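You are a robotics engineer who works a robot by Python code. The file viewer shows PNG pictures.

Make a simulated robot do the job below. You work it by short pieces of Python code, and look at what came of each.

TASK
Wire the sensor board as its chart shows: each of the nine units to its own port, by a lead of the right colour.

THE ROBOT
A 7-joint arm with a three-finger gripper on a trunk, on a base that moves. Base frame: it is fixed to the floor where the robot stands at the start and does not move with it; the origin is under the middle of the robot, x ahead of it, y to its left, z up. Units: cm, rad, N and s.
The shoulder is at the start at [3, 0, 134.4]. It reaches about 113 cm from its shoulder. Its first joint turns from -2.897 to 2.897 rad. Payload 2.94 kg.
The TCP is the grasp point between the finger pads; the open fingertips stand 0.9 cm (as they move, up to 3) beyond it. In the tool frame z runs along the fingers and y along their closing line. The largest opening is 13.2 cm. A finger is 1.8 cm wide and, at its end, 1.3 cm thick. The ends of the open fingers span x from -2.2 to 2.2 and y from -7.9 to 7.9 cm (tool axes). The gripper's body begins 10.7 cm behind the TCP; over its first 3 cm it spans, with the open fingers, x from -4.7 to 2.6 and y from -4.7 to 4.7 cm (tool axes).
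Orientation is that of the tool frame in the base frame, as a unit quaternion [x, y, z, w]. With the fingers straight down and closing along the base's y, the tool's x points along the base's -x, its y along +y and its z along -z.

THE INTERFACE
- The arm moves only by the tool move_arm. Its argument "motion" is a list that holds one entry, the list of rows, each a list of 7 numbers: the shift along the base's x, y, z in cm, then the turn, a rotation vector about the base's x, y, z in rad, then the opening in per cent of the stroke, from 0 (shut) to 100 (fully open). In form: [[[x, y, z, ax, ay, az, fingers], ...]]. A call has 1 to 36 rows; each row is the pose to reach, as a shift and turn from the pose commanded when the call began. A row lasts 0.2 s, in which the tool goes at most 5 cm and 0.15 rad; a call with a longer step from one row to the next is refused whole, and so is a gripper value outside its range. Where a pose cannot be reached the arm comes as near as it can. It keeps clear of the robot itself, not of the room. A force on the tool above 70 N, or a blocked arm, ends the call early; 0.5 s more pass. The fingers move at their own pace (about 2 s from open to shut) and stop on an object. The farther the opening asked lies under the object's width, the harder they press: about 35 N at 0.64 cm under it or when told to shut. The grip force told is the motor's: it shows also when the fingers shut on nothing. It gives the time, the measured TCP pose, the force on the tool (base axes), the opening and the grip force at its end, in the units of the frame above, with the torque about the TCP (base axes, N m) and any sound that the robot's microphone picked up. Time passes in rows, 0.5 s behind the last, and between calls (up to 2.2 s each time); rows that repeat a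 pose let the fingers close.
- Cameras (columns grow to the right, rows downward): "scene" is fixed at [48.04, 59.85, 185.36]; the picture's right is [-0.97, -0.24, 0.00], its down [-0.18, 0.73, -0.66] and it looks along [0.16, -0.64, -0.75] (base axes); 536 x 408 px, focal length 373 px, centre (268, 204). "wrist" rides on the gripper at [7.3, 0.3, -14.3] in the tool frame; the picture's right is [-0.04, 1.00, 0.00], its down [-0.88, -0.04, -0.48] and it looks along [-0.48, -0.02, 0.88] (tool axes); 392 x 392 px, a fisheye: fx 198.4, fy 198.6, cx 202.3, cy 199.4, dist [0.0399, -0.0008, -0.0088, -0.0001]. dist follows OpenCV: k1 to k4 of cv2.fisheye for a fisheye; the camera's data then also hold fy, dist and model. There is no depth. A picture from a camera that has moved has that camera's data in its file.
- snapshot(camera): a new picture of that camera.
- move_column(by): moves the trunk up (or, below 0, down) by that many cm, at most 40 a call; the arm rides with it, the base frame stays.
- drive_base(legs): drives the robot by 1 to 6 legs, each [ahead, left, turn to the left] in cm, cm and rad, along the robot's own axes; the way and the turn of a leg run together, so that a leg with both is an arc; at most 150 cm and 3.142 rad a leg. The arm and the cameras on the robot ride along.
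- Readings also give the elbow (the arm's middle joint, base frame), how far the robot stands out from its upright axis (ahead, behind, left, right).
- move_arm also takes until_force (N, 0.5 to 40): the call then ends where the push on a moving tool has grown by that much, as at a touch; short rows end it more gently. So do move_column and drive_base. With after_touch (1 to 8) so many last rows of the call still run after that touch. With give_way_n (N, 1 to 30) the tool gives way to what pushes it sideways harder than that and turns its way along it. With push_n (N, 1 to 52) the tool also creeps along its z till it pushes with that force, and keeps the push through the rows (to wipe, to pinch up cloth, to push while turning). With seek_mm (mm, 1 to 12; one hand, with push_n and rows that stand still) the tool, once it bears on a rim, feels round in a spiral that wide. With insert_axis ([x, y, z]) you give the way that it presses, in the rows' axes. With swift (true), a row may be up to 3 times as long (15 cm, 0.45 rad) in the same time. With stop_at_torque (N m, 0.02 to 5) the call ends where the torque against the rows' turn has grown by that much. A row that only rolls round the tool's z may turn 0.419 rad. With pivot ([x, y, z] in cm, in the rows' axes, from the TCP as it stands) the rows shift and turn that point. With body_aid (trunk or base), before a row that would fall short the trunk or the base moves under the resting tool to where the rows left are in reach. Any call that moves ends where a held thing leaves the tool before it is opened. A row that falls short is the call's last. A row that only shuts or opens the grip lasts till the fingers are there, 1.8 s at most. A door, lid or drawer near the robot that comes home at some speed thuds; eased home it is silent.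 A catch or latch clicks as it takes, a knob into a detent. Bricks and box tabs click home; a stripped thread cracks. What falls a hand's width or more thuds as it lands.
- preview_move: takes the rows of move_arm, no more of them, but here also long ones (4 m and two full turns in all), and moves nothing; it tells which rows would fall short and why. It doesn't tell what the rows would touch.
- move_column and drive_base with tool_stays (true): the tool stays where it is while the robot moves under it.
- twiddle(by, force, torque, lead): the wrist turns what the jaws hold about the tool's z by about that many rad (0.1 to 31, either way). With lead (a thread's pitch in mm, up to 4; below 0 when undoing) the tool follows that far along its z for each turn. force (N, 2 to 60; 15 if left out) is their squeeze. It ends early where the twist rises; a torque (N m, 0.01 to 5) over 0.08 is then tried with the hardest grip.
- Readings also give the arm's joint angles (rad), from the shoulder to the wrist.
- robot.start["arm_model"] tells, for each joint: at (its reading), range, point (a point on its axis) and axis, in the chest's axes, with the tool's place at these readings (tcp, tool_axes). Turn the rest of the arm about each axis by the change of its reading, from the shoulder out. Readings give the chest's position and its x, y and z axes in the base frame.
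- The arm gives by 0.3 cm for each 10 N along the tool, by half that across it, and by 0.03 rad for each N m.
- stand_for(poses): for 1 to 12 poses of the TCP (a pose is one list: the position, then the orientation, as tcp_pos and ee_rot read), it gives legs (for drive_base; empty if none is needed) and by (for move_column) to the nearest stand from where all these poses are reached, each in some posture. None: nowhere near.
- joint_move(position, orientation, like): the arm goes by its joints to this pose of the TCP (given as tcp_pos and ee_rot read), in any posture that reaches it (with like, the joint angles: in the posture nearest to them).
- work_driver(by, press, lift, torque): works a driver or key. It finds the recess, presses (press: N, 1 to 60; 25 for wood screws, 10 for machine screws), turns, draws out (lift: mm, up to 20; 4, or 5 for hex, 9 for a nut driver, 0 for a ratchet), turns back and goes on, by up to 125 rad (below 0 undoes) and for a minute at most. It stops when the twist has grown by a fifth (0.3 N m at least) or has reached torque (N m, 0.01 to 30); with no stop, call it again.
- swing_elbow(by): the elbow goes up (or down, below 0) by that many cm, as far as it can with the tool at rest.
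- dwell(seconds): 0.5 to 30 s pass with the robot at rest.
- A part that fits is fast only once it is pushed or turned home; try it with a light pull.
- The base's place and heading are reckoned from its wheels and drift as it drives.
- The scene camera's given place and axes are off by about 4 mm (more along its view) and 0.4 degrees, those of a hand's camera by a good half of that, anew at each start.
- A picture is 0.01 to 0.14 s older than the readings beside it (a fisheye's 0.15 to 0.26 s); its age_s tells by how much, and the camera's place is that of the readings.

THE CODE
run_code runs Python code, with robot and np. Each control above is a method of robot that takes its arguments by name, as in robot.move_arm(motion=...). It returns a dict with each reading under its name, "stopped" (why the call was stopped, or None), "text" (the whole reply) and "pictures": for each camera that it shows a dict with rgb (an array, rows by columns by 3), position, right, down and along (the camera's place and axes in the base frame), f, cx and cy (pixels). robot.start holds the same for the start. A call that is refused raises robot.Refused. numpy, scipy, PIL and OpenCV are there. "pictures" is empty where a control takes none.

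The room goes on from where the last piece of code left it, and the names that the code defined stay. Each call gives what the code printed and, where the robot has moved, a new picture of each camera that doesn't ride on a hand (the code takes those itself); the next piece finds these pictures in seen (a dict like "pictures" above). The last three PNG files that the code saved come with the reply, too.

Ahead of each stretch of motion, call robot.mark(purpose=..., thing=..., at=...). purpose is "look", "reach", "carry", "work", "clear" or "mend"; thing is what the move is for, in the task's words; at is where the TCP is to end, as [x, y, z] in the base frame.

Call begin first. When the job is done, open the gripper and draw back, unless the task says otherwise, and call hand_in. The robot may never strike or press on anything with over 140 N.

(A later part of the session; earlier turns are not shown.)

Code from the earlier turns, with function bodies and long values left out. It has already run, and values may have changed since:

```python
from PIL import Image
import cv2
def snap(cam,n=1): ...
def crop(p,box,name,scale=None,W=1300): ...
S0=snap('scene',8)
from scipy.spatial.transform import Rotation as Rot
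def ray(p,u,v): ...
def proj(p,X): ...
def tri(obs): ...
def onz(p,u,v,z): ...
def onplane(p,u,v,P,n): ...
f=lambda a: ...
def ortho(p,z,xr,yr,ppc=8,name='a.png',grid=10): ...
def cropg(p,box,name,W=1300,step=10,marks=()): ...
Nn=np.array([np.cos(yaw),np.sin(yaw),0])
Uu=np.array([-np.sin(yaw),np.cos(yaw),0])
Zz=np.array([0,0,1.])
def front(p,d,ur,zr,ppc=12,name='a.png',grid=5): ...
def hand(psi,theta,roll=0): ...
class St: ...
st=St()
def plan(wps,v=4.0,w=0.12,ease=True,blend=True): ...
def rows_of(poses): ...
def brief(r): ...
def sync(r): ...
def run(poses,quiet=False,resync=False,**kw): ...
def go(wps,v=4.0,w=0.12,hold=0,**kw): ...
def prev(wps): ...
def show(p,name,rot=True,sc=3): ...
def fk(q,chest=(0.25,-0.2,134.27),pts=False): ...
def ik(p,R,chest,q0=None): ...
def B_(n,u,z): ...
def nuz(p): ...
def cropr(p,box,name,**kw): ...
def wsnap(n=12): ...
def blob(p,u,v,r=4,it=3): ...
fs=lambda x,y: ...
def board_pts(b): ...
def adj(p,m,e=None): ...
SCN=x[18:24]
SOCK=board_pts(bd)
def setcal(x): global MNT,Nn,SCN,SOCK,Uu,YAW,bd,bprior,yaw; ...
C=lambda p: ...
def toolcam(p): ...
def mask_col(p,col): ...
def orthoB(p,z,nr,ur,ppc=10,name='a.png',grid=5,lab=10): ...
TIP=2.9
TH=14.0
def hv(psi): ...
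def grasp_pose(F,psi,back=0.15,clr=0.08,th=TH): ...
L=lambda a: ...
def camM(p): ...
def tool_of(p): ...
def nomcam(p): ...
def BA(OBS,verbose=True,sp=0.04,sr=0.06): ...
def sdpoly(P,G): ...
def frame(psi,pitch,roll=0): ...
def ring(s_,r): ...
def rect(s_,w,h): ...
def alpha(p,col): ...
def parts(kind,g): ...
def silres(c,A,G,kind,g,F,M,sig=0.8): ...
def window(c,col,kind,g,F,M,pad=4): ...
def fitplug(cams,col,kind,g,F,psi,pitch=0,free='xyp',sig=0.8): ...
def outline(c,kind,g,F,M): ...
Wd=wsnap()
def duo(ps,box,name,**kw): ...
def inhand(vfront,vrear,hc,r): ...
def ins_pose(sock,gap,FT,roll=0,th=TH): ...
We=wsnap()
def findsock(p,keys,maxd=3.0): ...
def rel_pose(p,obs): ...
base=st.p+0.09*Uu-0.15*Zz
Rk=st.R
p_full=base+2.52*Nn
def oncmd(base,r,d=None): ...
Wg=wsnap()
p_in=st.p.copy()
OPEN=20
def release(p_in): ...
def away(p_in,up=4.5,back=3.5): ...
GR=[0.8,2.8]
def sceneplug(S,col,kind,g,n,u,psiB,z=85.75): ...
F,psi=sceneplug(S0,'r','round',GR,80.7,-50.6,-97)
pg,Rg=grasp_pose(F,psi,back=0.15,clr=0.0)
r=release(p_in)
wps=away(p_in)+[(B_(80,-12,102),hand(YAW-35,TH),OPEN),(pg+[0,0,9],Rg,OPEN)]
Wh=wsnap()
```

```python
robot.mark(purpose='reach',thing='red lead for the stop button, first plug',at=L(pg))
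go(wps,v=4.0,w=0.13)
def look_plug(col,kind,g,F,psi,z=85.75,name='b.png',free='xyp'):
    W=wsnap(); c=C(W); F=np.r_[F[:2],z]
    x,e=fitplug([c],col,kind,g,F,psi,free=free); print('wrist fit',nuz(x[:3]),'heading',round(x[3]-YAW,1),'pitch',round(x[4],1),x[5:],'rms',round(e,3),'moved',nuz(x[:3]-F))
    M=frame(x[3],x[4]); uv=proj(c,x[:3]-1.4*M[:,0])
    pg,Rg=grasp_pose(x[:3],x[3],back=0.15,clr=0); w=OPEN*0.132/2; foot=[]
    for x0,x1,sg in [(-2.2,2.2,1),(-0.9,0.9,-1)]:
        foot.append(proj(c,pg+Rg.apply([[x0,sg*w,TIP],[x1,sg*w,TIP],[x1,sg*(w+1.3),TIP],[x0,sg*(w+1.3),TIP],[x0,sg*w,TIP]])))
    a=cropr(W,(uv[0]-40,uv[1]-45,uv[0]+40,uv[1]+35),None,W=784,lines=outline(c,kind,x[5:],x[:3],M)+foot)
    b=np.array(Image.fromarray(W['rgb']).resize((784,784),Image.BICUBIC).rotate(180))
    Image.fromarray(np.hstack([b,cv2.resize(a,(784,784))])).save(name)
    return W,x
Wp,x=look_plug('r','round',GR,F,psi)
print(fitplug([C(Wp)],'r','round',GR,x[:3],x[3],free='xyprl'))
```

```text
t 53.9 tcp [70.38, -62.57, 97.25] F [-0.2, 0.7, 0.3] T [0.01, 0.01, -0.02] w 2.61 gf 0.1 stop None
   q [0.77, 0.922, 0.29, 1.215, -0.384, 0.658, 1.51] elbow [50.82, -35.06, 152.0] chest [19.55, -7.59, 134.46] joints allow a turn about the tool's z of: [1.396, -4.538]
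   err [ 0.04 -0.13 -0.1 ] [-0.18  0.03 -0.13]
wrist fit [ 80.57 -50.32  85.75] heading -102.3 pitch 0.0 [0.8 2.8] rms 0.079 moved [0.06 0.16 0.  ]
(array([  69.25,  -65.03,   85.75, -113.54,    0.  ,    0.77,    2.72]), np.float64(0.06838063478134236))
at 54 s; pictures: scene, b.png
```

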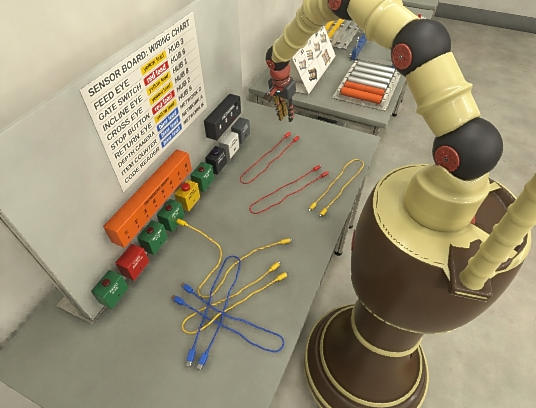

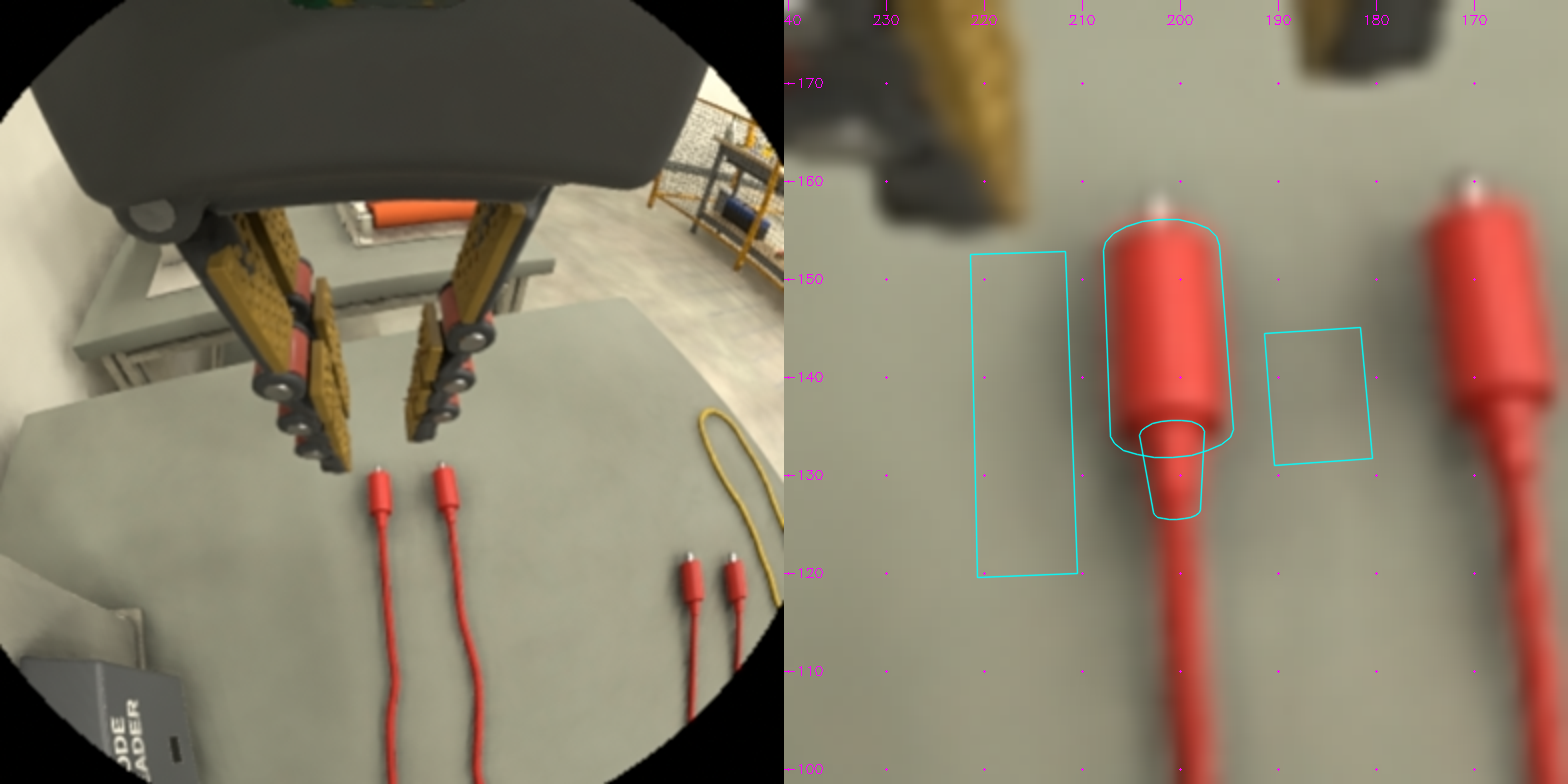

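```python
def trackerr(W): return 0.5*(tool_of(W)[0]+W['tcp'])-st.p
def pick(W,x,back=0.2,clr=0.02,th=TH):
    pg,Rg=grasp_pose(x[:3],x[3],back=back,clr=clr,th=th); e=tool_of(W)[0]-st.p; e[2]=trackerr(W)[2]*0.6
    pc=pg-e
    ps=plan([(pc+[0,0,2.0],Rg,OPEN),(pc+[0,0,0.5],Rg,OPEN)],v=2.6,w=0.1)+[(pc+[0,0,0.15],Rg,OPEN),(pc,Rg,OPEN),(pc,Rg,OPEN),(pc,Rg,0),(pc,Rg,0),(pc,Rg,0)]
    r=run(ps); G=wsnap(); G['ztcp']=0.5*(tool_of(G)[0][2]+G['tcp'][2]); print('tcp z',G['ztcp'],'wanted',pg)
    return G
def edges(G,col):
    A=alpha(G,col); g=G['rgb'].astype(float).sum(2)/3
    a=A[:,200:206].mean(1); vs=np.arange(196,212); lo=a[209:214].mean(); hi=a[192:198].mean(); t=(a-lo)/(hi-lo)
    v=[i+(t[i]-.5)/(t[i]-t[i+1]) for i in range(194,213) if t[i]>=.5>t[i+1]]
    print('front edge row (colour)',np.round(v,2)); return v[0] if v else None
print(edges(Wd,'y'),edges(We,'y'))
G=pick(Wp,x); edges(G,'r')
duo([Wd,G],(170,150,240,215),'a.png',step=5,W=750)
```

```text
front edge row (colour) [204.32]
front edge row (colour) [204.45]
204.32457087775006 204.45198904417077
t 57.2 tcp [70.35, -62.44, 88.35] F [0.3, 0.5, -0.5] T [0.01, -0.01, 0.01] w 1.45 gf 34.9 stop None
   q [0.768, 1.087, 0.269, 1.152, -0.428, 0.583, 1.566] elbow [52.53, -36.45, 145.71] chest [19.56, -7.62, 134.46] mean force: [-0.09, 0.01, 0.53] | joints allow a turn about the tool's z of: [1.396, -4.538]
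   err [-0.05 -0.24 -0.07] [0.07 0.06 0.01]
tcp z 88.35323787859943 wanted [ 70.46 -62.25  88.37]
front edge row (colour) [204.12]
at 57 s; pictures: scene, a.png
```

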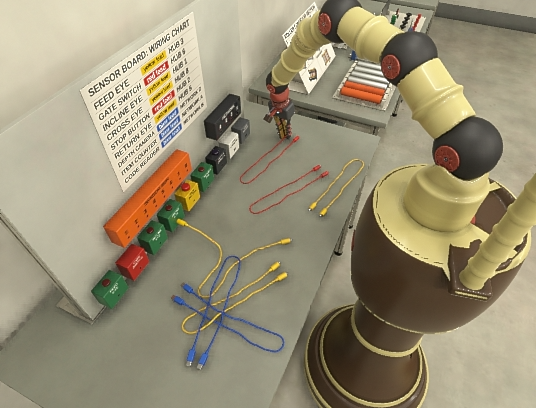

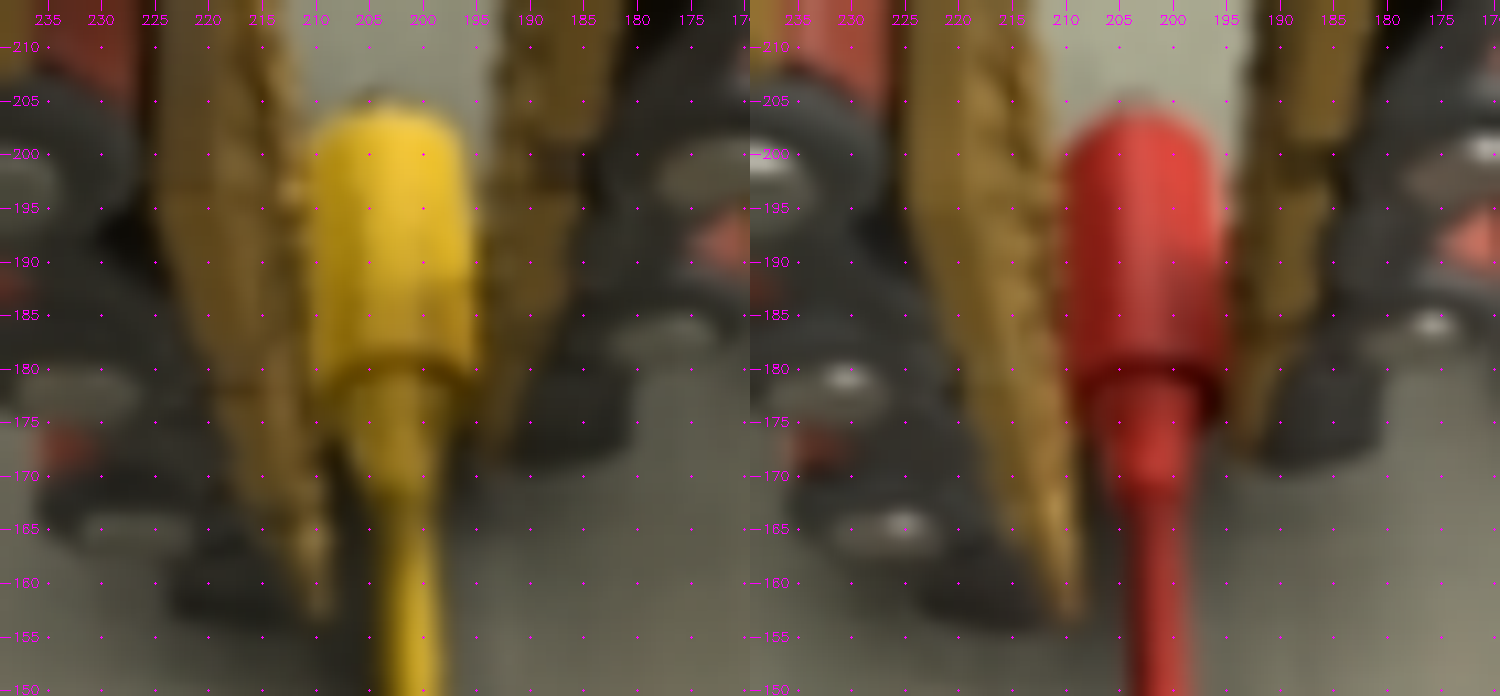

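```python
FT=inhand(204.1,180.5,85.75-G['ztcp'],0.75)
def standoff(key,keys,FT,name='b.png',dy=0.0):
    W=wsnap(); o=findsock(W,keys); tp,tR=rel_pose(W,o); W['obs']=o
    d=SOCK[key]-(tp+tR.apply(FT+[0,dy,0])); print('socket minus plug front (n,u,z)',nuz(d),'tool err',nuz(tp-st.p),np.rad2deg((tR*st.R.inv()).as_rotvec()))
    c=C(W); a=cropr(W,(160,150,250,240),None,W=784,step=5,marks=[proj(c,SOCK[key])],gamma=0.8)
    b=np.array(Image.fromarray(W['rgb']).resize((784,784),Image.BICUBIC).rotate(180))
    Image.fromarray(np.hstack([b,cv2.resize(a,(784,784))])).save(name)
    return W,d
pS,RS=ins_pose(SOCK['stop'],2.4,FT)
wps=[(st.p+[0,0,6],st.R,0),(B_(76,-22,101),hand(YAW-45,TH),0),(pS-7*Nn+[0,0,2],hand(YAW-5,TH),0),(pS,RS,0)]
r=prev(wps)
if 'every row' in r['text']:
    robot.mark(purpose='carry',thing='red lead, first plug, to the stop button',at=L(pS+2.4*Nn))
    go(wps,v=3.3,w=0.13)
    Ws,d=standoff('stop',['incl','cross','stop','ret','depth','item'][0:1]+['stop','ret','depth','item'],FT); edges(Ws,'r')
```

```text
top front [-2.5  -0.09  2.53] s 3.04 top rear s 0.15 finger corner s 2.84
every row is in reach
t 62.5 tcp [86.71, -14.85, 93.46] F [0.7, 0.1, 0.5] T [-0.02, -0.01, -0.01] w 1.45 gf 34.7 stop None
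   q [0.112, 0.937, 0.049, 1.778, -0.138, 0.129, 0.216] elbow [60.54, -11.43, 157.0] chest [19.81, -7.03, 134.55] joints allow a turn about the tool's z of: [2.793, -3.316]
   err [ 0.03 -0.07 -0.03] [0.09 0.03 0.13]
   incl [351.72 206.83] [-1.08  1.06]
   stop [203.99 216.34] [-0.32  1.45]
   ret [121.3  219.21] [0.48 1.51]
   depth [ 58.96 220.16] [1.02 1.47]
   item [ 17.25 220.09] [0.98 1.39]
socket minus plug front (n,u,z) [ 2.48 -0.07  0.09] tool err [-0.09  0.07 -0.09] [-0.   -0.02  0.02]
front edge row (colour) [203.65]
at 63 s; pictures: scene, b.png
```

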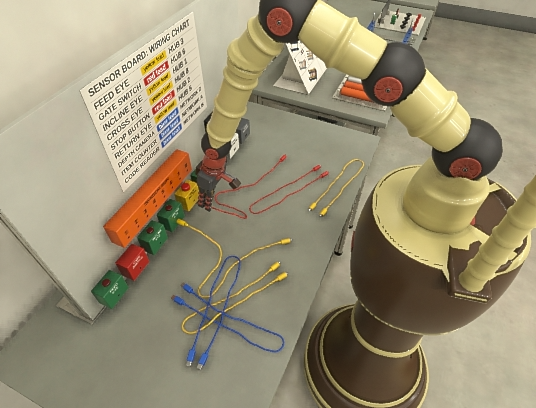

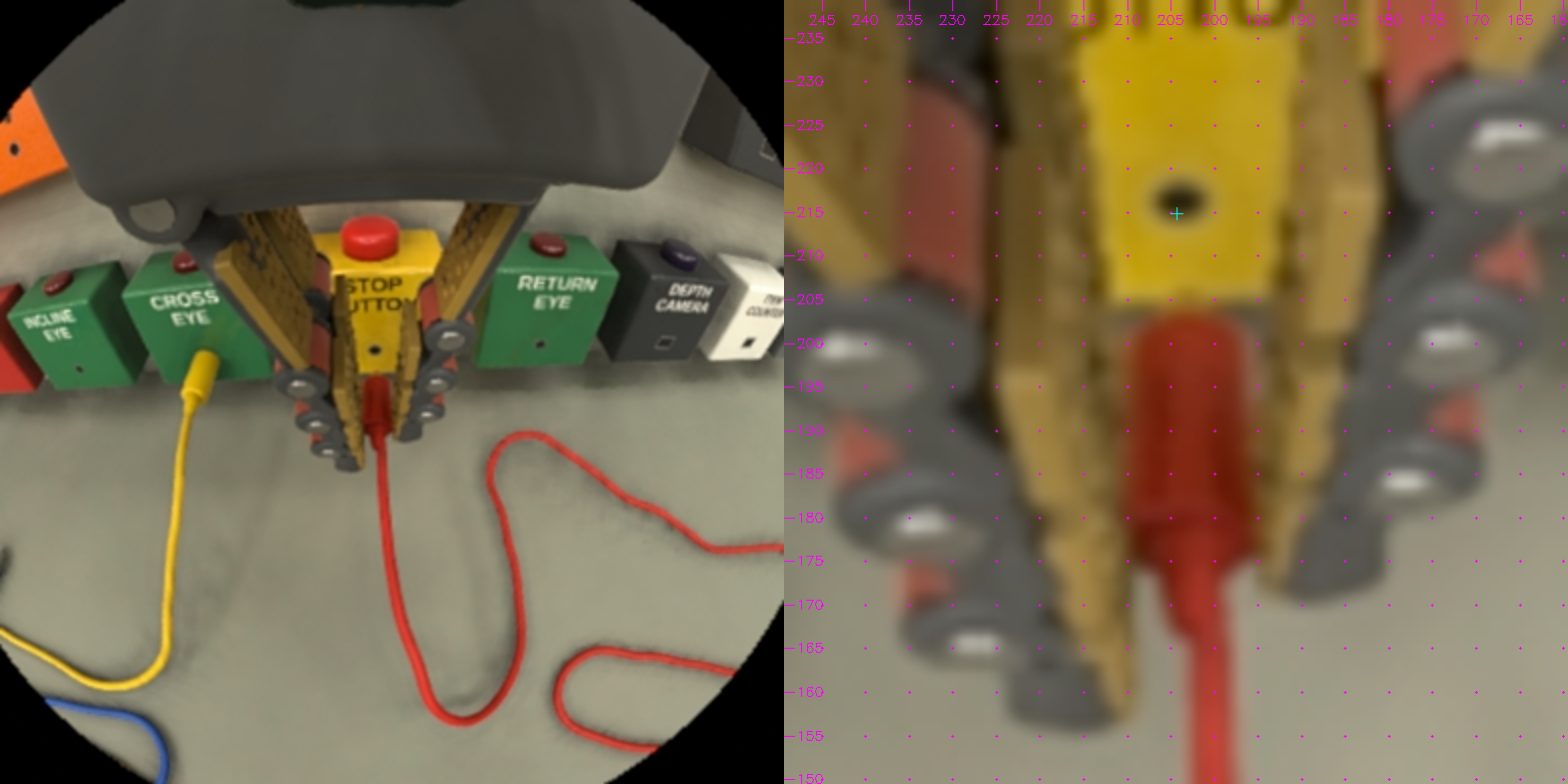

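```python
BIAS=np.array([0,0.08,0.08])
def feed(d,pin=1.0,lim=16,over=0.45,step=0.11):
    dn,du,dz=nuz(d)+BIAS
    st.base=st.p+du*Uu+dz*Zz; st.full=st.base+dn*Nn; st.Rk=st.R
    ds=[(dn-pin-0.3)*0.5,dn-pin-0.3]+list(np.arange(dn-pin-0.15,dn+over,step))
    r=run([(st.base+x*Nn,st.Rk,0) for x in ds],until_force=lim)
    st.p=oncmd(st.base,r) if r['stopped'] else st.p; st.R=st.Rk
    print('offset from home (n,u,z)',nuz(np.array(r['tcp_pos'])-st.full),'F nuz',nuz(r['force']))
    return r
robot.mark(purpose='work',thing='plug into the stop button socket',at=L(st.p+d))
r=feed(d)
Wg=wsnap(); cropr(Wg,(165,150,245,250),'b.png',step=5,W=700,marks=[proj(C(Wg),SOCK['stop'])],gamma=0.7);
```

```text
t 66.2 tcp [89.07, -15.23, 93.47] F [-10.1, 7.7, 4.2] T [0.19, 0.14, 0.19] w 1.45 gf 34.5 stop None
   q [0.115, 0.977, 0.026, 1.702, -0.082, 0.194, 0.154] elbow [61.35, -11.73, 155.47] chest [19.38, -6.96, 134.53] joints allow a turn about the tool's z of: [2.793, -3.142] | heard: snap
   err [-0.43  0.11 -0.2 ] [0.1  0.37 0.35]
offset from home (n,u,z) [-0.05  0.02 -0.2 ] F nuz [-11.4    5.59   4.2 ]
at 66 s; pictures: scene, b.png
```

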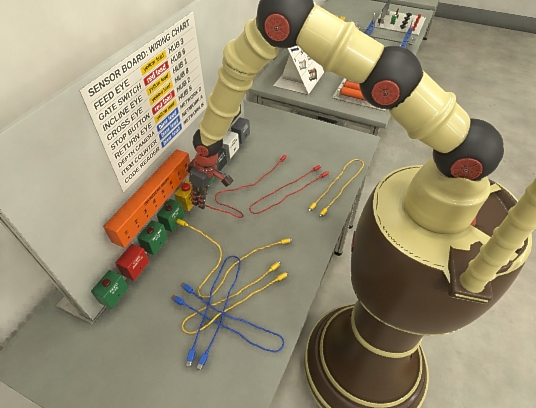

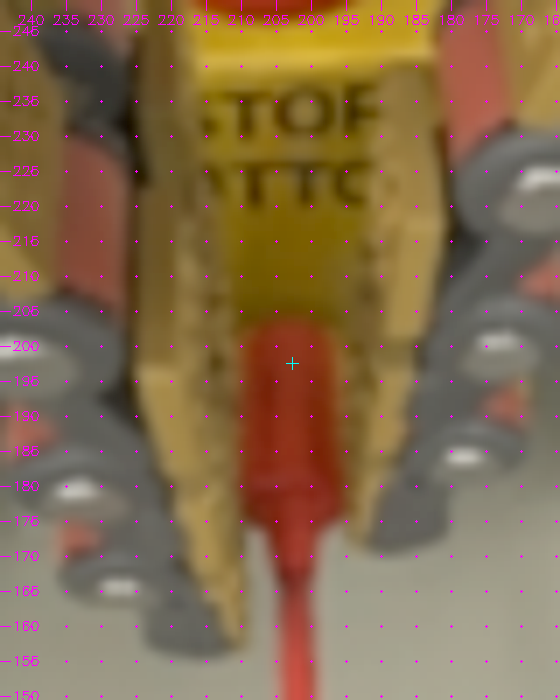

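```python
def tug(r,pull=0.2):
    Fm=nuz(r['force']); dn=(np.array(r['tcp_pos'])-st.full)@Nn
    st.home=st.full+dn*Nn+np.clip(Fm[1]*0.012,-.1,.1)*Uu+np.clip(Fm[2]*0.008,-.1,.1)*Zz
    a=np.array(r['tcp_pos']); p0=st.p.copy(); p1=st.home-pull*Nn
    r2=run([(p0+(p1-p0)*k,st.R,0) for k in (0.45,0.8,1,1,1)],quiet=True)
    Fp=nuz(r2['mean force']); mv=nuz(np.array(r2['tcp_pos'])-a); print('pull force (n,u,z)',Fp,'moved',mv,[l for l in r2['text'].split('\n') if 'heard' in l])
    return Fp[0]>1.5
ok=tug(r); print(ok)
if ok:
    robot.mark(purpose='clear',thing='red plug in the stop button',at=L(st.home+4.5*Zz-3.5*Nn))
    r=release(st.home); brief(r)
S=snap('scene',8); orthoB(adj(S,SCN),85.5,(42,102),(-62,58),12,'c.png');
```

```text
pull force (n,u,z) [ 2.46  3.73 -2.75] moved [-0.02 -0.    0.01] []
True
t 68.4 tcp [89.18, -15.35, 93.6] F [0.8, 0.2, -0.1] T [0.01, -0.01, 0.01] w 2.61 gf 0.0 stop None
   q [0.113, 0.967, 0.033, 1.712, -0.119, 0.178, 0.201] elbow [61.13, -11.37, 156.1] chest [19.73, -7.02, 134.45] mean force: [-0.24, 0.0, -0.38] | joints allow a turn about the tool's z of: [2.793, -3.142]
at 68 s; pictures: scene, c.png
```

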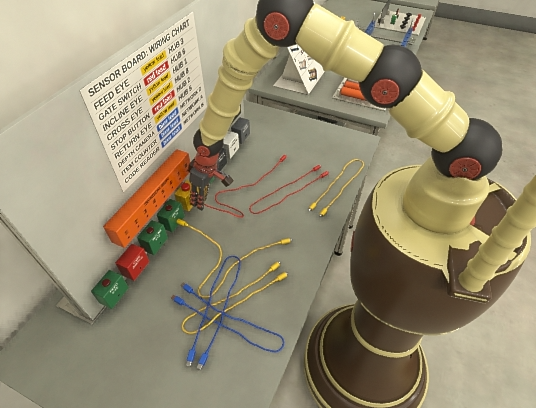

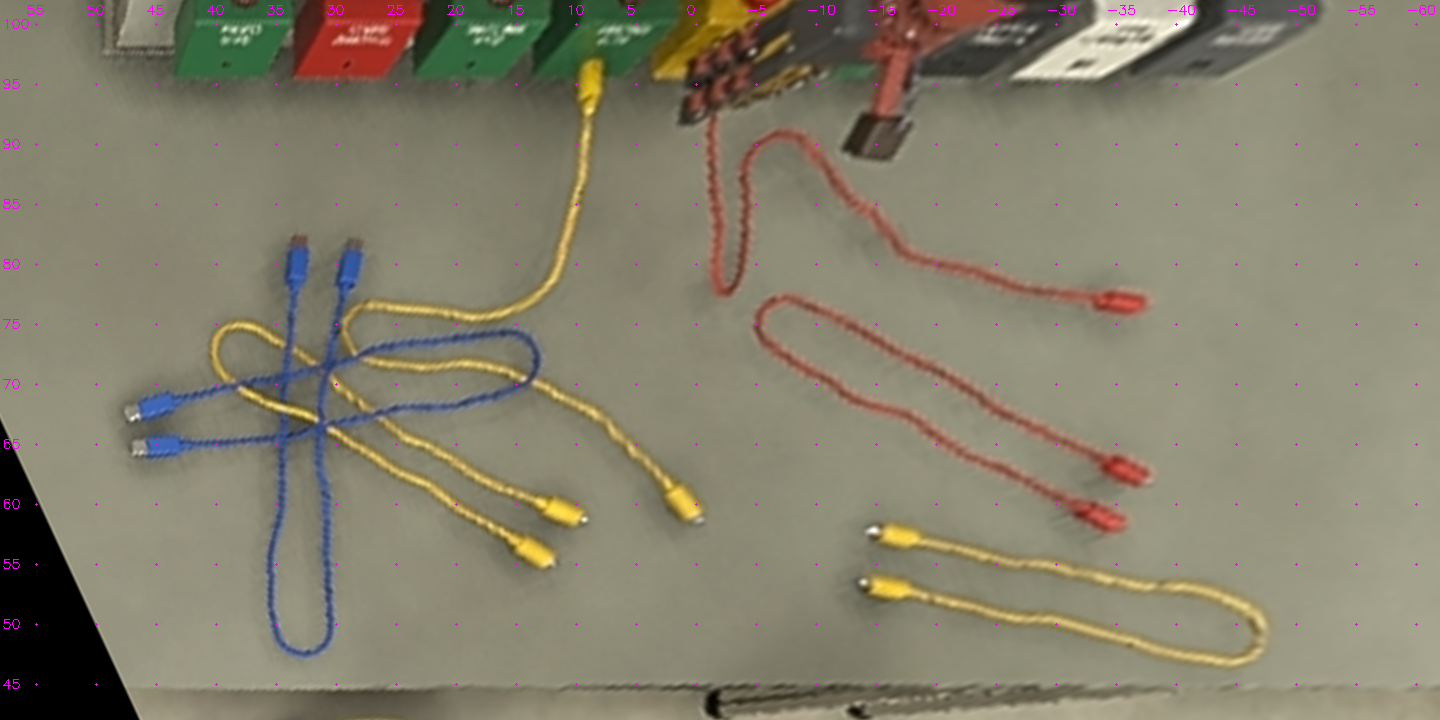

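```python
BIAS=np.array([0,0.14,0.08])
F,psi=sceneplug(S,'y','round',GR,59.2,0.2,-143)
pg,Rg=grasp_pose(F,psi,back=0.2,clr=0.0)
wps=away(st.home)+[(B_(72,2,100),hand(YAW-80,TH),OPEN),(pg+[0,0,9],Rg,OPEN)]
r=prev(wps)
if 'every row' in r['text']:
    robot.mark(purpose='reach',thing='yellow lead of the cross eye, second plug',at=L(pg))
    go(wps,v=4.0,w=0.14)
    Wp,x=look_plug('y','round',GR,F,psi)
```

```text
scene fit [59.17  0.59 85.75] -140.74916663160639 0.121
every row is in reach
t 72.8 tcp [60.79, -9.54, 97.36] F [-0.2, -0.1, -0.1] T [0.0, -0.01, 0.0] w 2.61 gf 0.1 stop None
   q [-0.012, 0.422, 0.614, 1.869, -0.251, 0.464, 2.904] elbow [52.44, -6.57, 163.06] chest [19.47, -6.96, 134.53] joints allow a turn about the tool's z of: [0.0, -5.934]
   err [-0.05 -0.04  0.01] [-0.12  0.18 -0.16]
wrist fit [58.73  0.75 85.75] heading -143.0 pitch 0.0 [0.8 2.8] rms 0.089 moved [-0.44  0.15  0.  ]
at 73 s; pictures: scene, b.png
```

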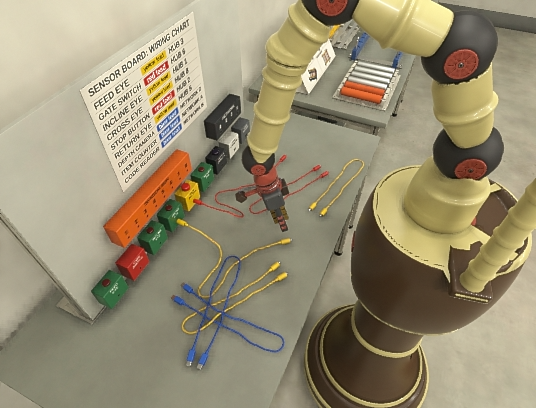

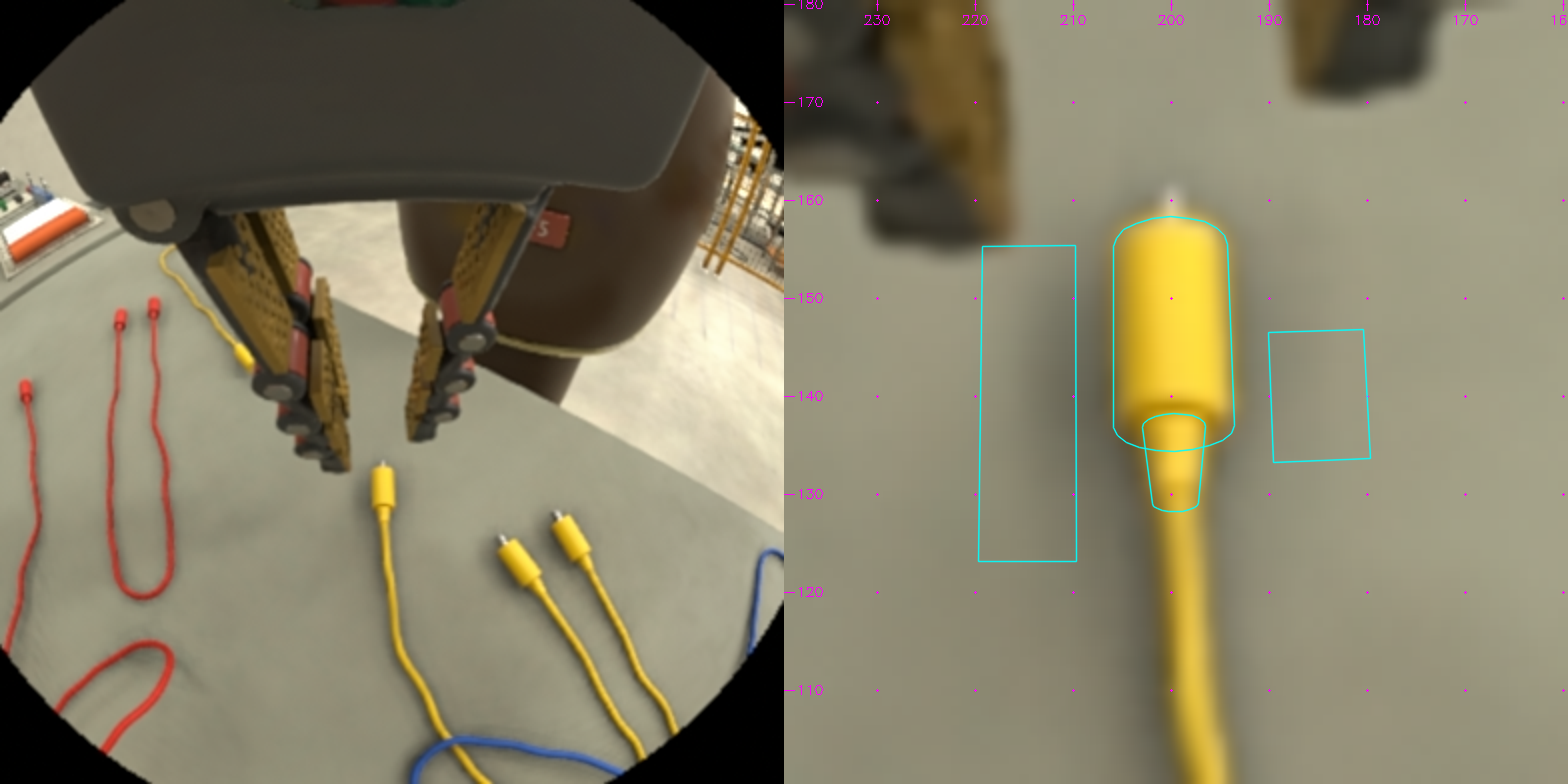

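```python
pg,Rg=grasp_pose(x[:3],x[3],back=0.2,clr=0.02)
r=prev([(pg,Rg,OPEN)])
q,e=ik(pg,Rg,st.last['chest position'],np.array(st.last['joint angles'])); print(q,e)
```

```text
every row is in reach
[-0.    0.61  0.69  1.73 -0.31  0.35  3.  ] 4.289980729486072e-05
at 73 s; pictures: scene
```

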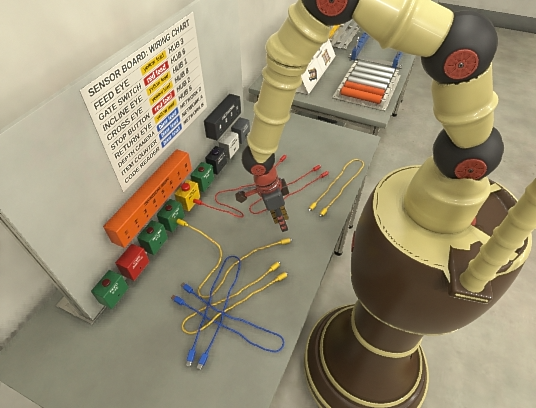

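```python
G=pick(Wp,x); v=edges(G,'y')
duo([Wd,G],(170,150,240,215),'a.png',step=5,W=600)
FT=inhand(v,180.5,85.75-G['ztcp'],0.75)
pS,RS=ins_pose(SOCK['H8'],2.4,FT)
wps=[(st.p+[0,0,4],st.R,0),(B_(64,-25,97),hand(YAW-85,TH),0),(B_(76,-10,106),hand(YAW-25,TH),0),(pS-5*Nn,RS,0),(pS,RS,0)]
r=prev(wps)
```

```text
t 75.6 tcp [60.65, -9.48, 88.23] F [-0.5, -0.4, 0.5] T [0.01, -0.05, 0.06] w 1.5 gf 34.9 stop None
   q [-0.007, 0.599, 0.7, 1.731, -0.309, 0.349, 3.002] elbow [57.02, -6.69, 155.06] chest [19.51, -6.95, 134.53] mean force: [0.23, -0.23, 0.92] | joints allow a turn about the tool's z of: [0.0, -6.109]
   err [ 0.12 -0.04 -0.08] [-0.16  0.21 -0.14]
tcp z 88.1938063615892 wanted [60.49 -9.37 88.37]
front edge row (colour) [202.76]
top front [-2.22 -0.08  2.3 ] s 2.71 top rear s 0.03 finger corner s 2.84
every row is in reach
at 76 s; pictures: scene, a.png
```

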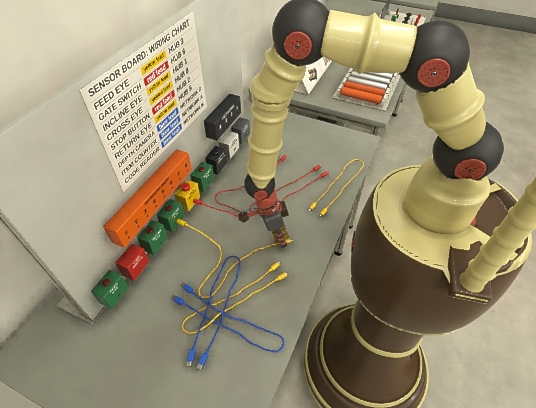

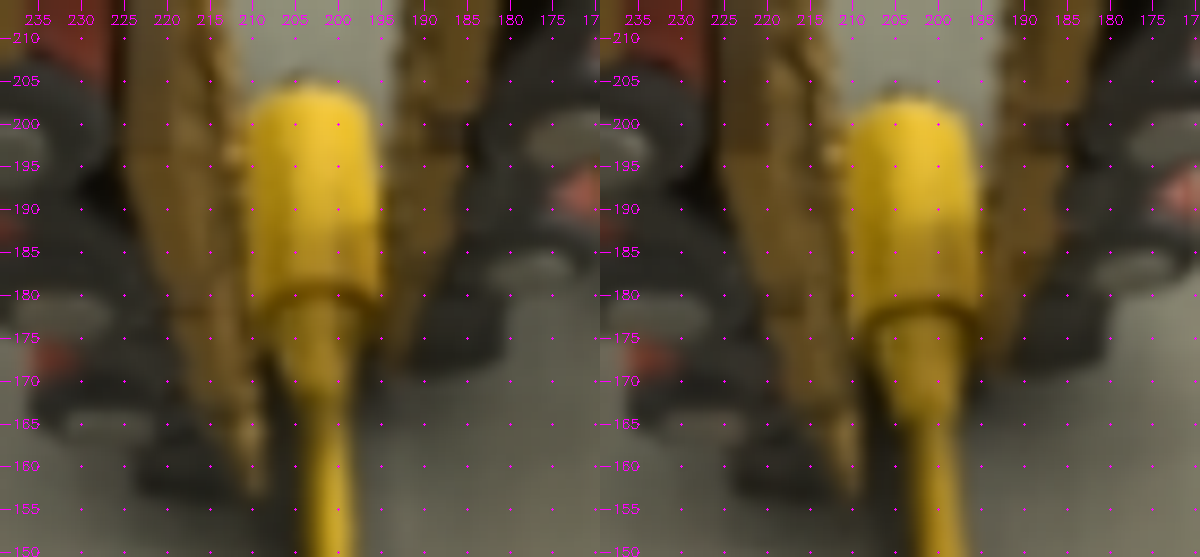

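```python
FT=inhand(v,178.7,-2.52,0.75)
pS,RS=ins_pose(SOCK['H8'],2.4,FT)
wps[-2:]=[(pS-5*Nn,RS,0),(pS,RS,0)]
robot.mark(purpose='carry',thing='yellow lead of the cross eye, second plug, to hub port 8',at=L(pS+2.4*Nn))
go(wps,v=3.3,w=0.13)
Ws,d=standoff('H8',['H4','H5','H6','H8','ret','NA','depth'],FT); edges(Ws,'y')
```

```text
top front [-2.27 -0.08  2.39] s 2.78 top rear s -0.11 finger corner s 2.84
t 81.3 tcp [86.93, -14.8, 107.5] F [-0.3, 0.7, -0.3] T [0.03, 0.01, -0.01] w 1.5 gf 34.9 stop None
   q [0.11, 0.757, -0.106, 1.911, -0.066, 0.328, 0.147] elbow [54.28, -10.86, 166.25] chest [19.6, -7.04, 134.58] joints allow a turn about the tool's z of: [2.793, -3.142]
   err [-0.02  0.04  0.06] [-0.13 -0.18 -0.13]
   H4 [335.42 206.01] [ 0.57 -0.14]
   H5 [308.31 207.95] [ 0.69 -0.13]
   H6 [276.94 209.93] [ 0.66 -0.16]
   H8 [205.28 213.69] [ 0.46 -0.15]
   ret [145.68 154.44] [ 0.17 -0.25]
   NA [ 49.49 217.73] [ 0.29 -0.09]
   depth [ 95.8  159.96] [-0.14 -0.17]
socket minus plug front (n,u,z) [2.33 0.07 0.02] tool err [ 0.06 -0.06 -0.03] [-0.2  -0.21 -0.09]
front edge row (colour) [201.   208.97]
at 81 s; pictures: scene, b.png
```

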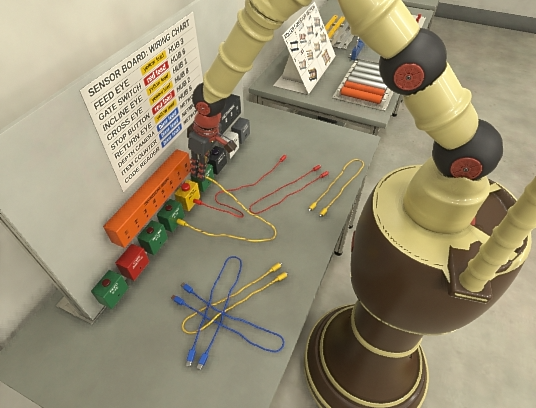

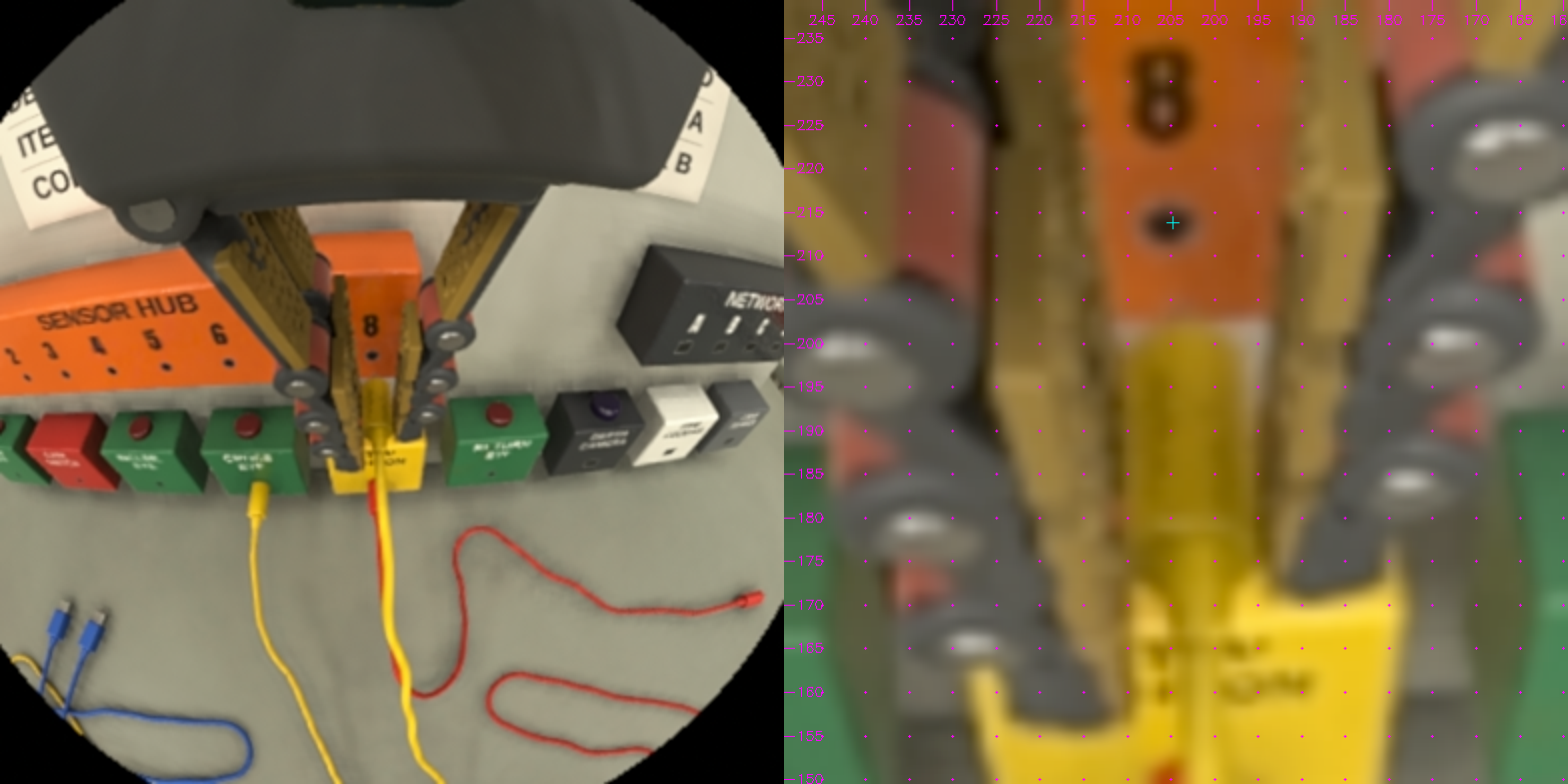

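```python
robot.mark(purpose='work',thing='plug into hub port 8',at=L(st.p+d))
r=feed(d)
Wg=wsnap(); cropr(Wg,(165,150,245,250),'b.png',step=5,W=700,marks=[proj(C(Wg),SOCK['H8'])],gamma=0.7);
```

```text
t 84.9 tcp [89.38, -15.19, 107.47] F [-8.9, 2.0, 3.7] T [-0.01, 0.14, -0.03] w 1.5 gf 35.1 stop None
   q [0.112, 0.803, -0.117, 1.829, -0.059, 0.387, 0.14] elbow [55.26, -11.08, 164.91] chest [19.4, -6.93, 134.51] joints allow a turn about the tool's z of: [2.793, -3.142] | heard: snap
   err [-0.28 -0.03 -0.07] [-0.06  0.38 -0.25]
offset from home (n,u,z) [ 0.12 -0.08 -0.07] F nuz [-9.12  0.23  3.7 ]
at 85 s; pictures: scene, b.png
```

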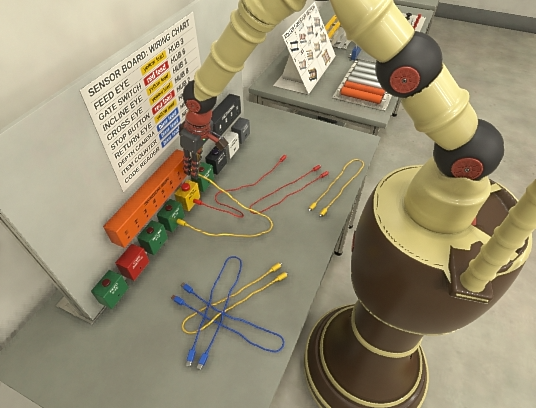

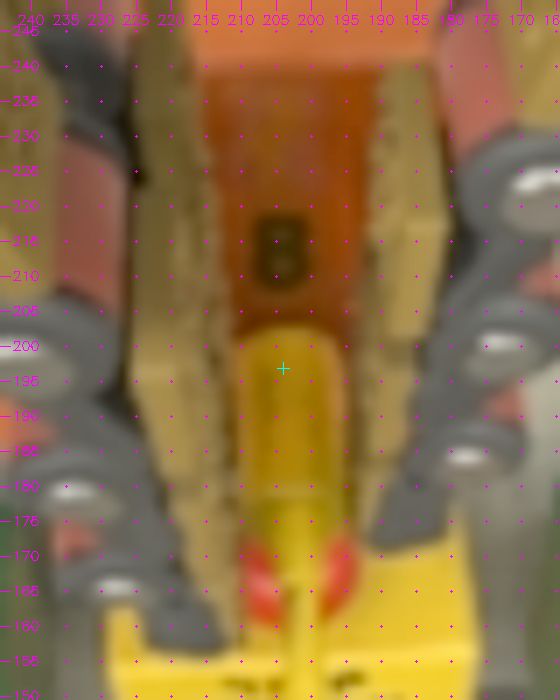

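```python
ok=tug(r); print(ok)
def next_plug(col,kind,g,n,u,psiB,via,thing,S=None,z=85.75,up=4.5,back=3.5,h=9):
    global F,psi,pg,Rg,Wp,x
    if S is not None: F,psi=sceneplug(S,col,kind,g,n,u,psiB,z)
    else: F,psi=B_(n,u,z),YAW+psiB
    pg,Rg=grasp_pose(F,psi,back=0.2,clr=0.0)
    wps=away(st.home,up,back)+[(B_(*v[:3]),hand(YAW+v[3],TH),OPEN) for v in via]+[(pg+[0,0,h],Rg,OPEN)]
    r=prev(wps)
    if 'every row' in r['text']:
        robot.mark(purpose='reach',thing=thing,at=L(pg))
        go(wps,v=4.0,w=0.14)
        Wp,x=look_plug(col,kind,g,F,psi,z)
if ok:
    robot.mark(purpose='clear',thing='yellow plug in hub port 8',at=L(st.home+4.5*Zz-3.5*Nn))
    r=release(st.home); S=snap('scene',8)
    next_plug('r','round',GR,76.7,-37.2,-93,[(80,-14,109,-35)],'red lead of the stop button, second plug',S)
```

```text
pull force (n,u,z) [-0.34  0.13  2.01] moved [-0.03 -0.02 -0.03] []
False
at 86 s; pictures: scene
```

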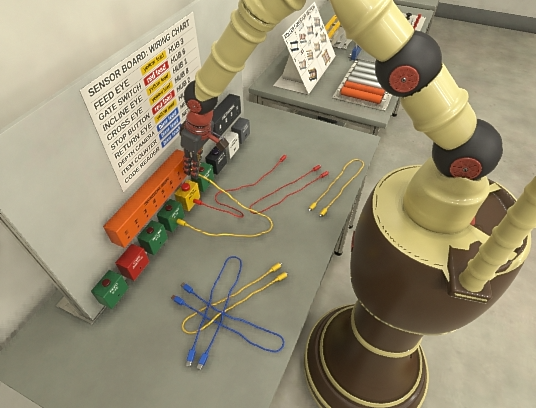

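```python
def tug_more(dd=0.15):
    a=np.array(st.last['tcp_pos']); p0=st.p.copy(); st.home=st.home-dd*Nn*0.7
    r2=run([(p0-dd*Nn*k,st.R,0) for k in (0.6,1,1,1)],quiet=True)
    Fp=nuz(r2['mean force']); mv=nuz(np.array(r2['tcp_pos'])-a); print('pull force (n,u,z)',Fp,'moved',mv,[l for l in r2['text'].split('\n') if 'heard' in l])
    return Fp[0]>1.5
ok=tug_more(); print(ok)
if ok:
    robot.mark(purpose='clear',thing='yellow plug in hub port 8',at=L(st.home+4.5*Zz-3.5*Nn))
    r=release(st.home); S=snap('scene',8)
    next_plug('r','round',GR,76.7,-37.2,-93,[(80,-14,109,-35)],'red lead of the stop button, second plug',S)
```

```text
pull force (n,u,z) [ 4.04  1.01 -0.69] moved [-0.01 -0.    0.  ] []
True
scene fit [ 76.48 -36.34  85.75] -99.41181075254727 0.113
every row is in reach
t 92.5 tcp [69.04, -47.65, 97.27] F [-0.4, 0.4, 0.8] T [0.0, 0.03, -0.02] w 2.65 gf 0.0 stop None
   q [0.611, 0.86, 0.094, 1.724, -0.56, 0.461, 1.826] elbow [52.83, -28.45, 158.52] chest [19.71, -7.43, 134.52] joints allow a turn about the tool's z of: [1.047, -4.712]
   err [ 0.02  0.03 -0.08] [-0.18  0.13  0.02]
wrist fit [ 76.59 -36.08  85.75] heading -99.6 pitch 0.0 [0.8 2.8] rms 0.081 moved [0.12 0.27 0.  ]
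at 92 s; pictures: scene, b.png
```

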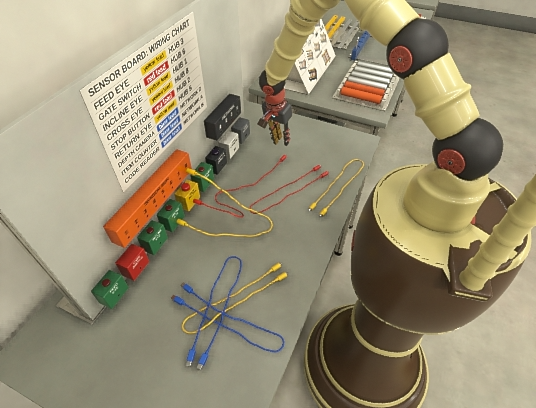

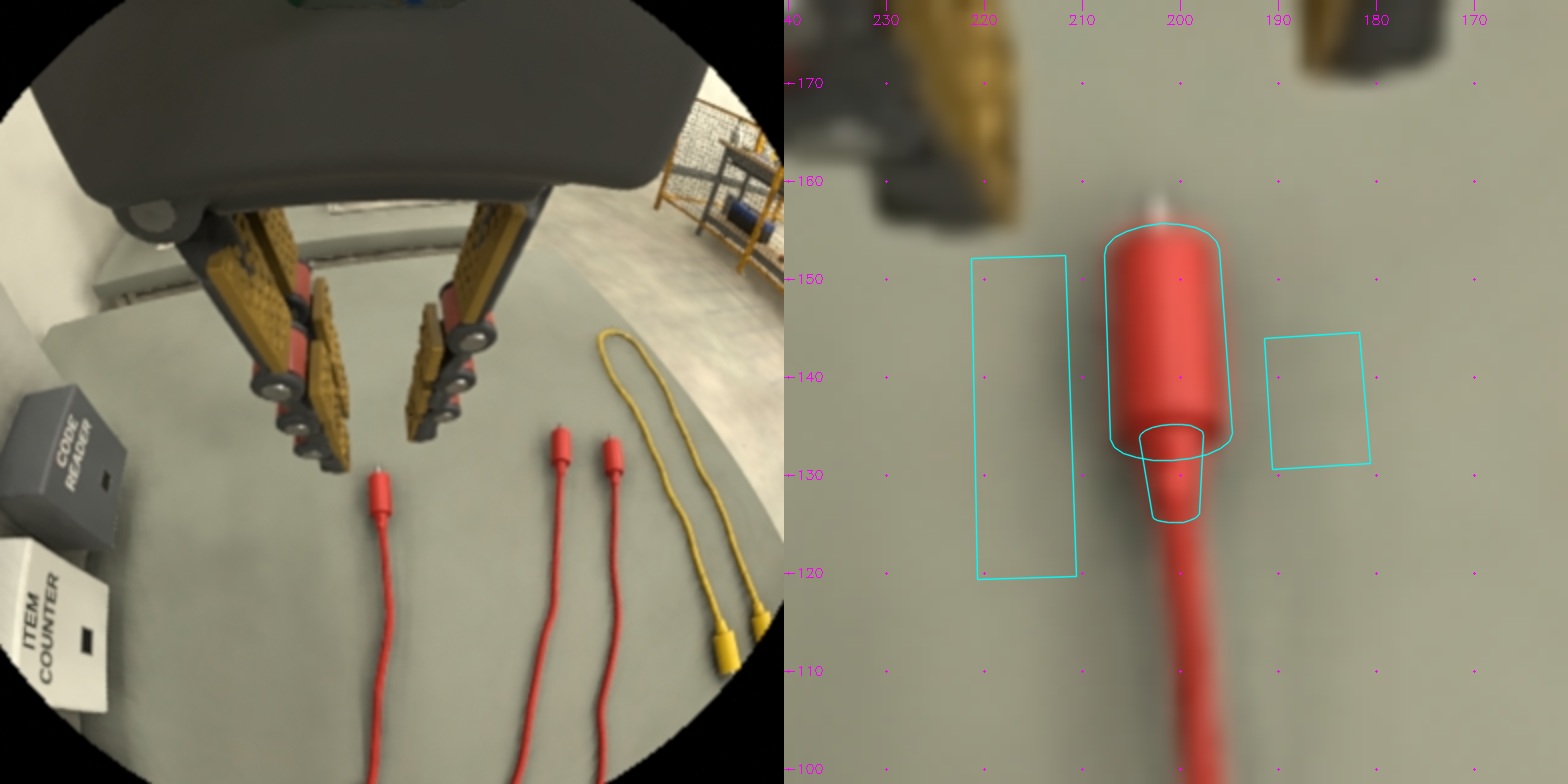

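```python
def rear_row(G):
    g=G['rgb'].astype(float).sum(2)[:,200:205].mean(1); i=172+np.argmin(g[172:186]); return i+0.5*(g[i-1]-g[i+1])/(g[i-1]-2*g[i]+g[i+1])+0.7
G=pick(Wp,x,back=0.25); v=edges(G,'r')
duo([Wd,G],(170,150,240,215),'a.png',step=5,W=600)
FT=inhand(v,rear_row(G),85.75-0.5*(G['ztcp']+88.33),0.75)
pS,RS=ins_pose(SOCK['H2'],2.4,FT)
wps=[(st.p+[0,0,8],st.R,0),(B_(68,-14,108),hand(YAW-70,TH),0),(B_(70,16,110),hand(YAW-20,TH),0),(pS-6*Nn+0.5*Zz,RS,0),(pS,RS,0)]
r=prev(wps)
```

```text
t 95.6 tcp [69.11, -47.53, 88.51] F [0.3, 0.3, 0.7] T [0.0, 0.01, 0.0] w 1.47 gf 35.5 stop None
   q [0.607, 1.0, 0.162, 1.609, -0.677, 0.387, 1.963] elbow [55.51, -30.54, 152.07] chest [19.73, -7.45, 134.52] mean force: [-0.07, 0.22, 1.13] | joints allow a turn about the tool's z of: [1.047, -4.887]
   err [ 0.04 -0.14  0.14] [ 0.08  0.27 -0.3 ]
tcp z 88.43697123859644 wanted [ 69.21 -47.4   88.37]
front edge row (colour) [205.09]
top front [-2.65 -0.1   2.6 ] s 3.2 top rear s 0.29 finger corner s 2.84
every row is in reach
at 96 s; pictures: scene, a.png
```

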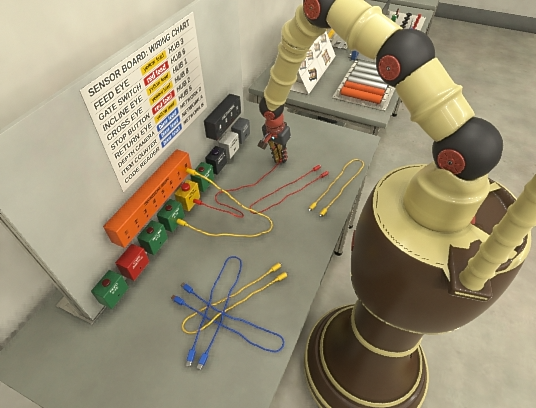

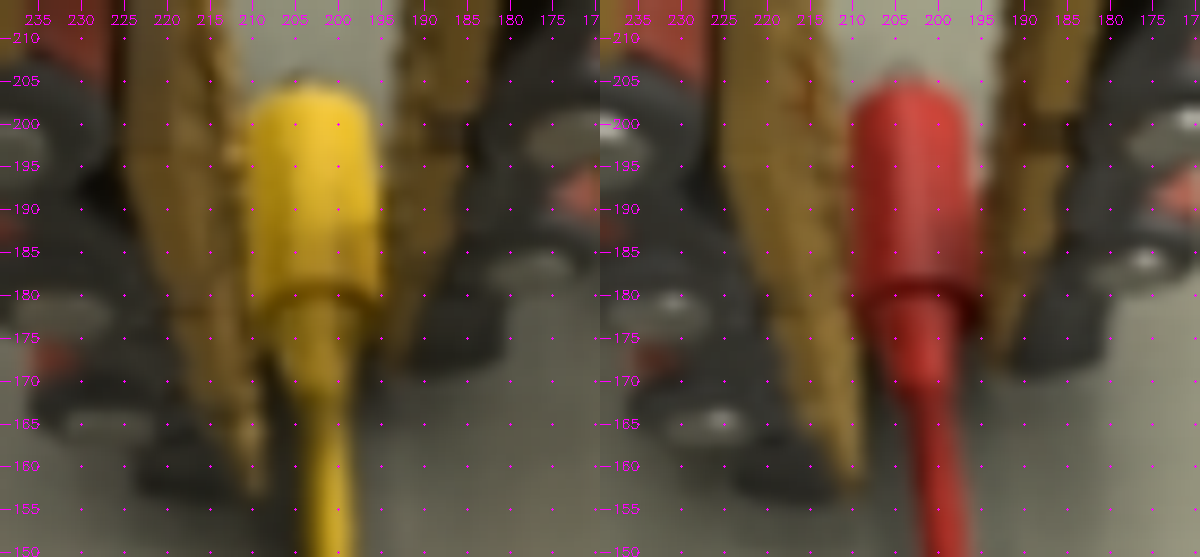

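```python
robot.mark(purpose='carry',thing='red lead of the stop button, second plug, to hub port 2',at=L(pS+2.4*Nn))
go(wps,v=3.3,w=0.13)
Ws,d=standoff('H2',['H2','H4','H5','H6','feed','incl'],FT); edges(Ws,'r')
```

```text
t 102.3 tcp [91.17, 8.81, 107.48] F [0.0, 0.4, 0.7] T [0.02, -0.03, 0.01] w 1.47 gf 34.6 stop None
   q [-0.267, 0.764, 0.051, 1.628, -0.244, 0.482, 0.672] elbow [55.17, 1.77, 163.47] chest [19.76, -6.83, 134.44] joints allow a turn about the tool's z of: [2.269, -3.665]
   err [-0.03  0.02 -0.07] [-0.23 -0.3  -0.38]
   H2 [205.4  215.59] [-0.21  0.25]
   H4 [135.82 218.25] [0.06 0.21]
   H5 [105.46 219.15] [0.06 0.32]
   H6 [ 79.15 219.54] [0.11 0.21]
   feed [286.44 150.14] [-0.65 -0.06]
   incl [173.93 153.96] [-0.58 -0.02]
socket minus plug front (n,u,z) [ 2.35  0.05 -0.03] tool err [ 0.03 -0.02  0.01] [-0.19 -0.28 -0.41]
front edge row (colour) [203.91]
at 102 s; pictures: scene, b.png
```

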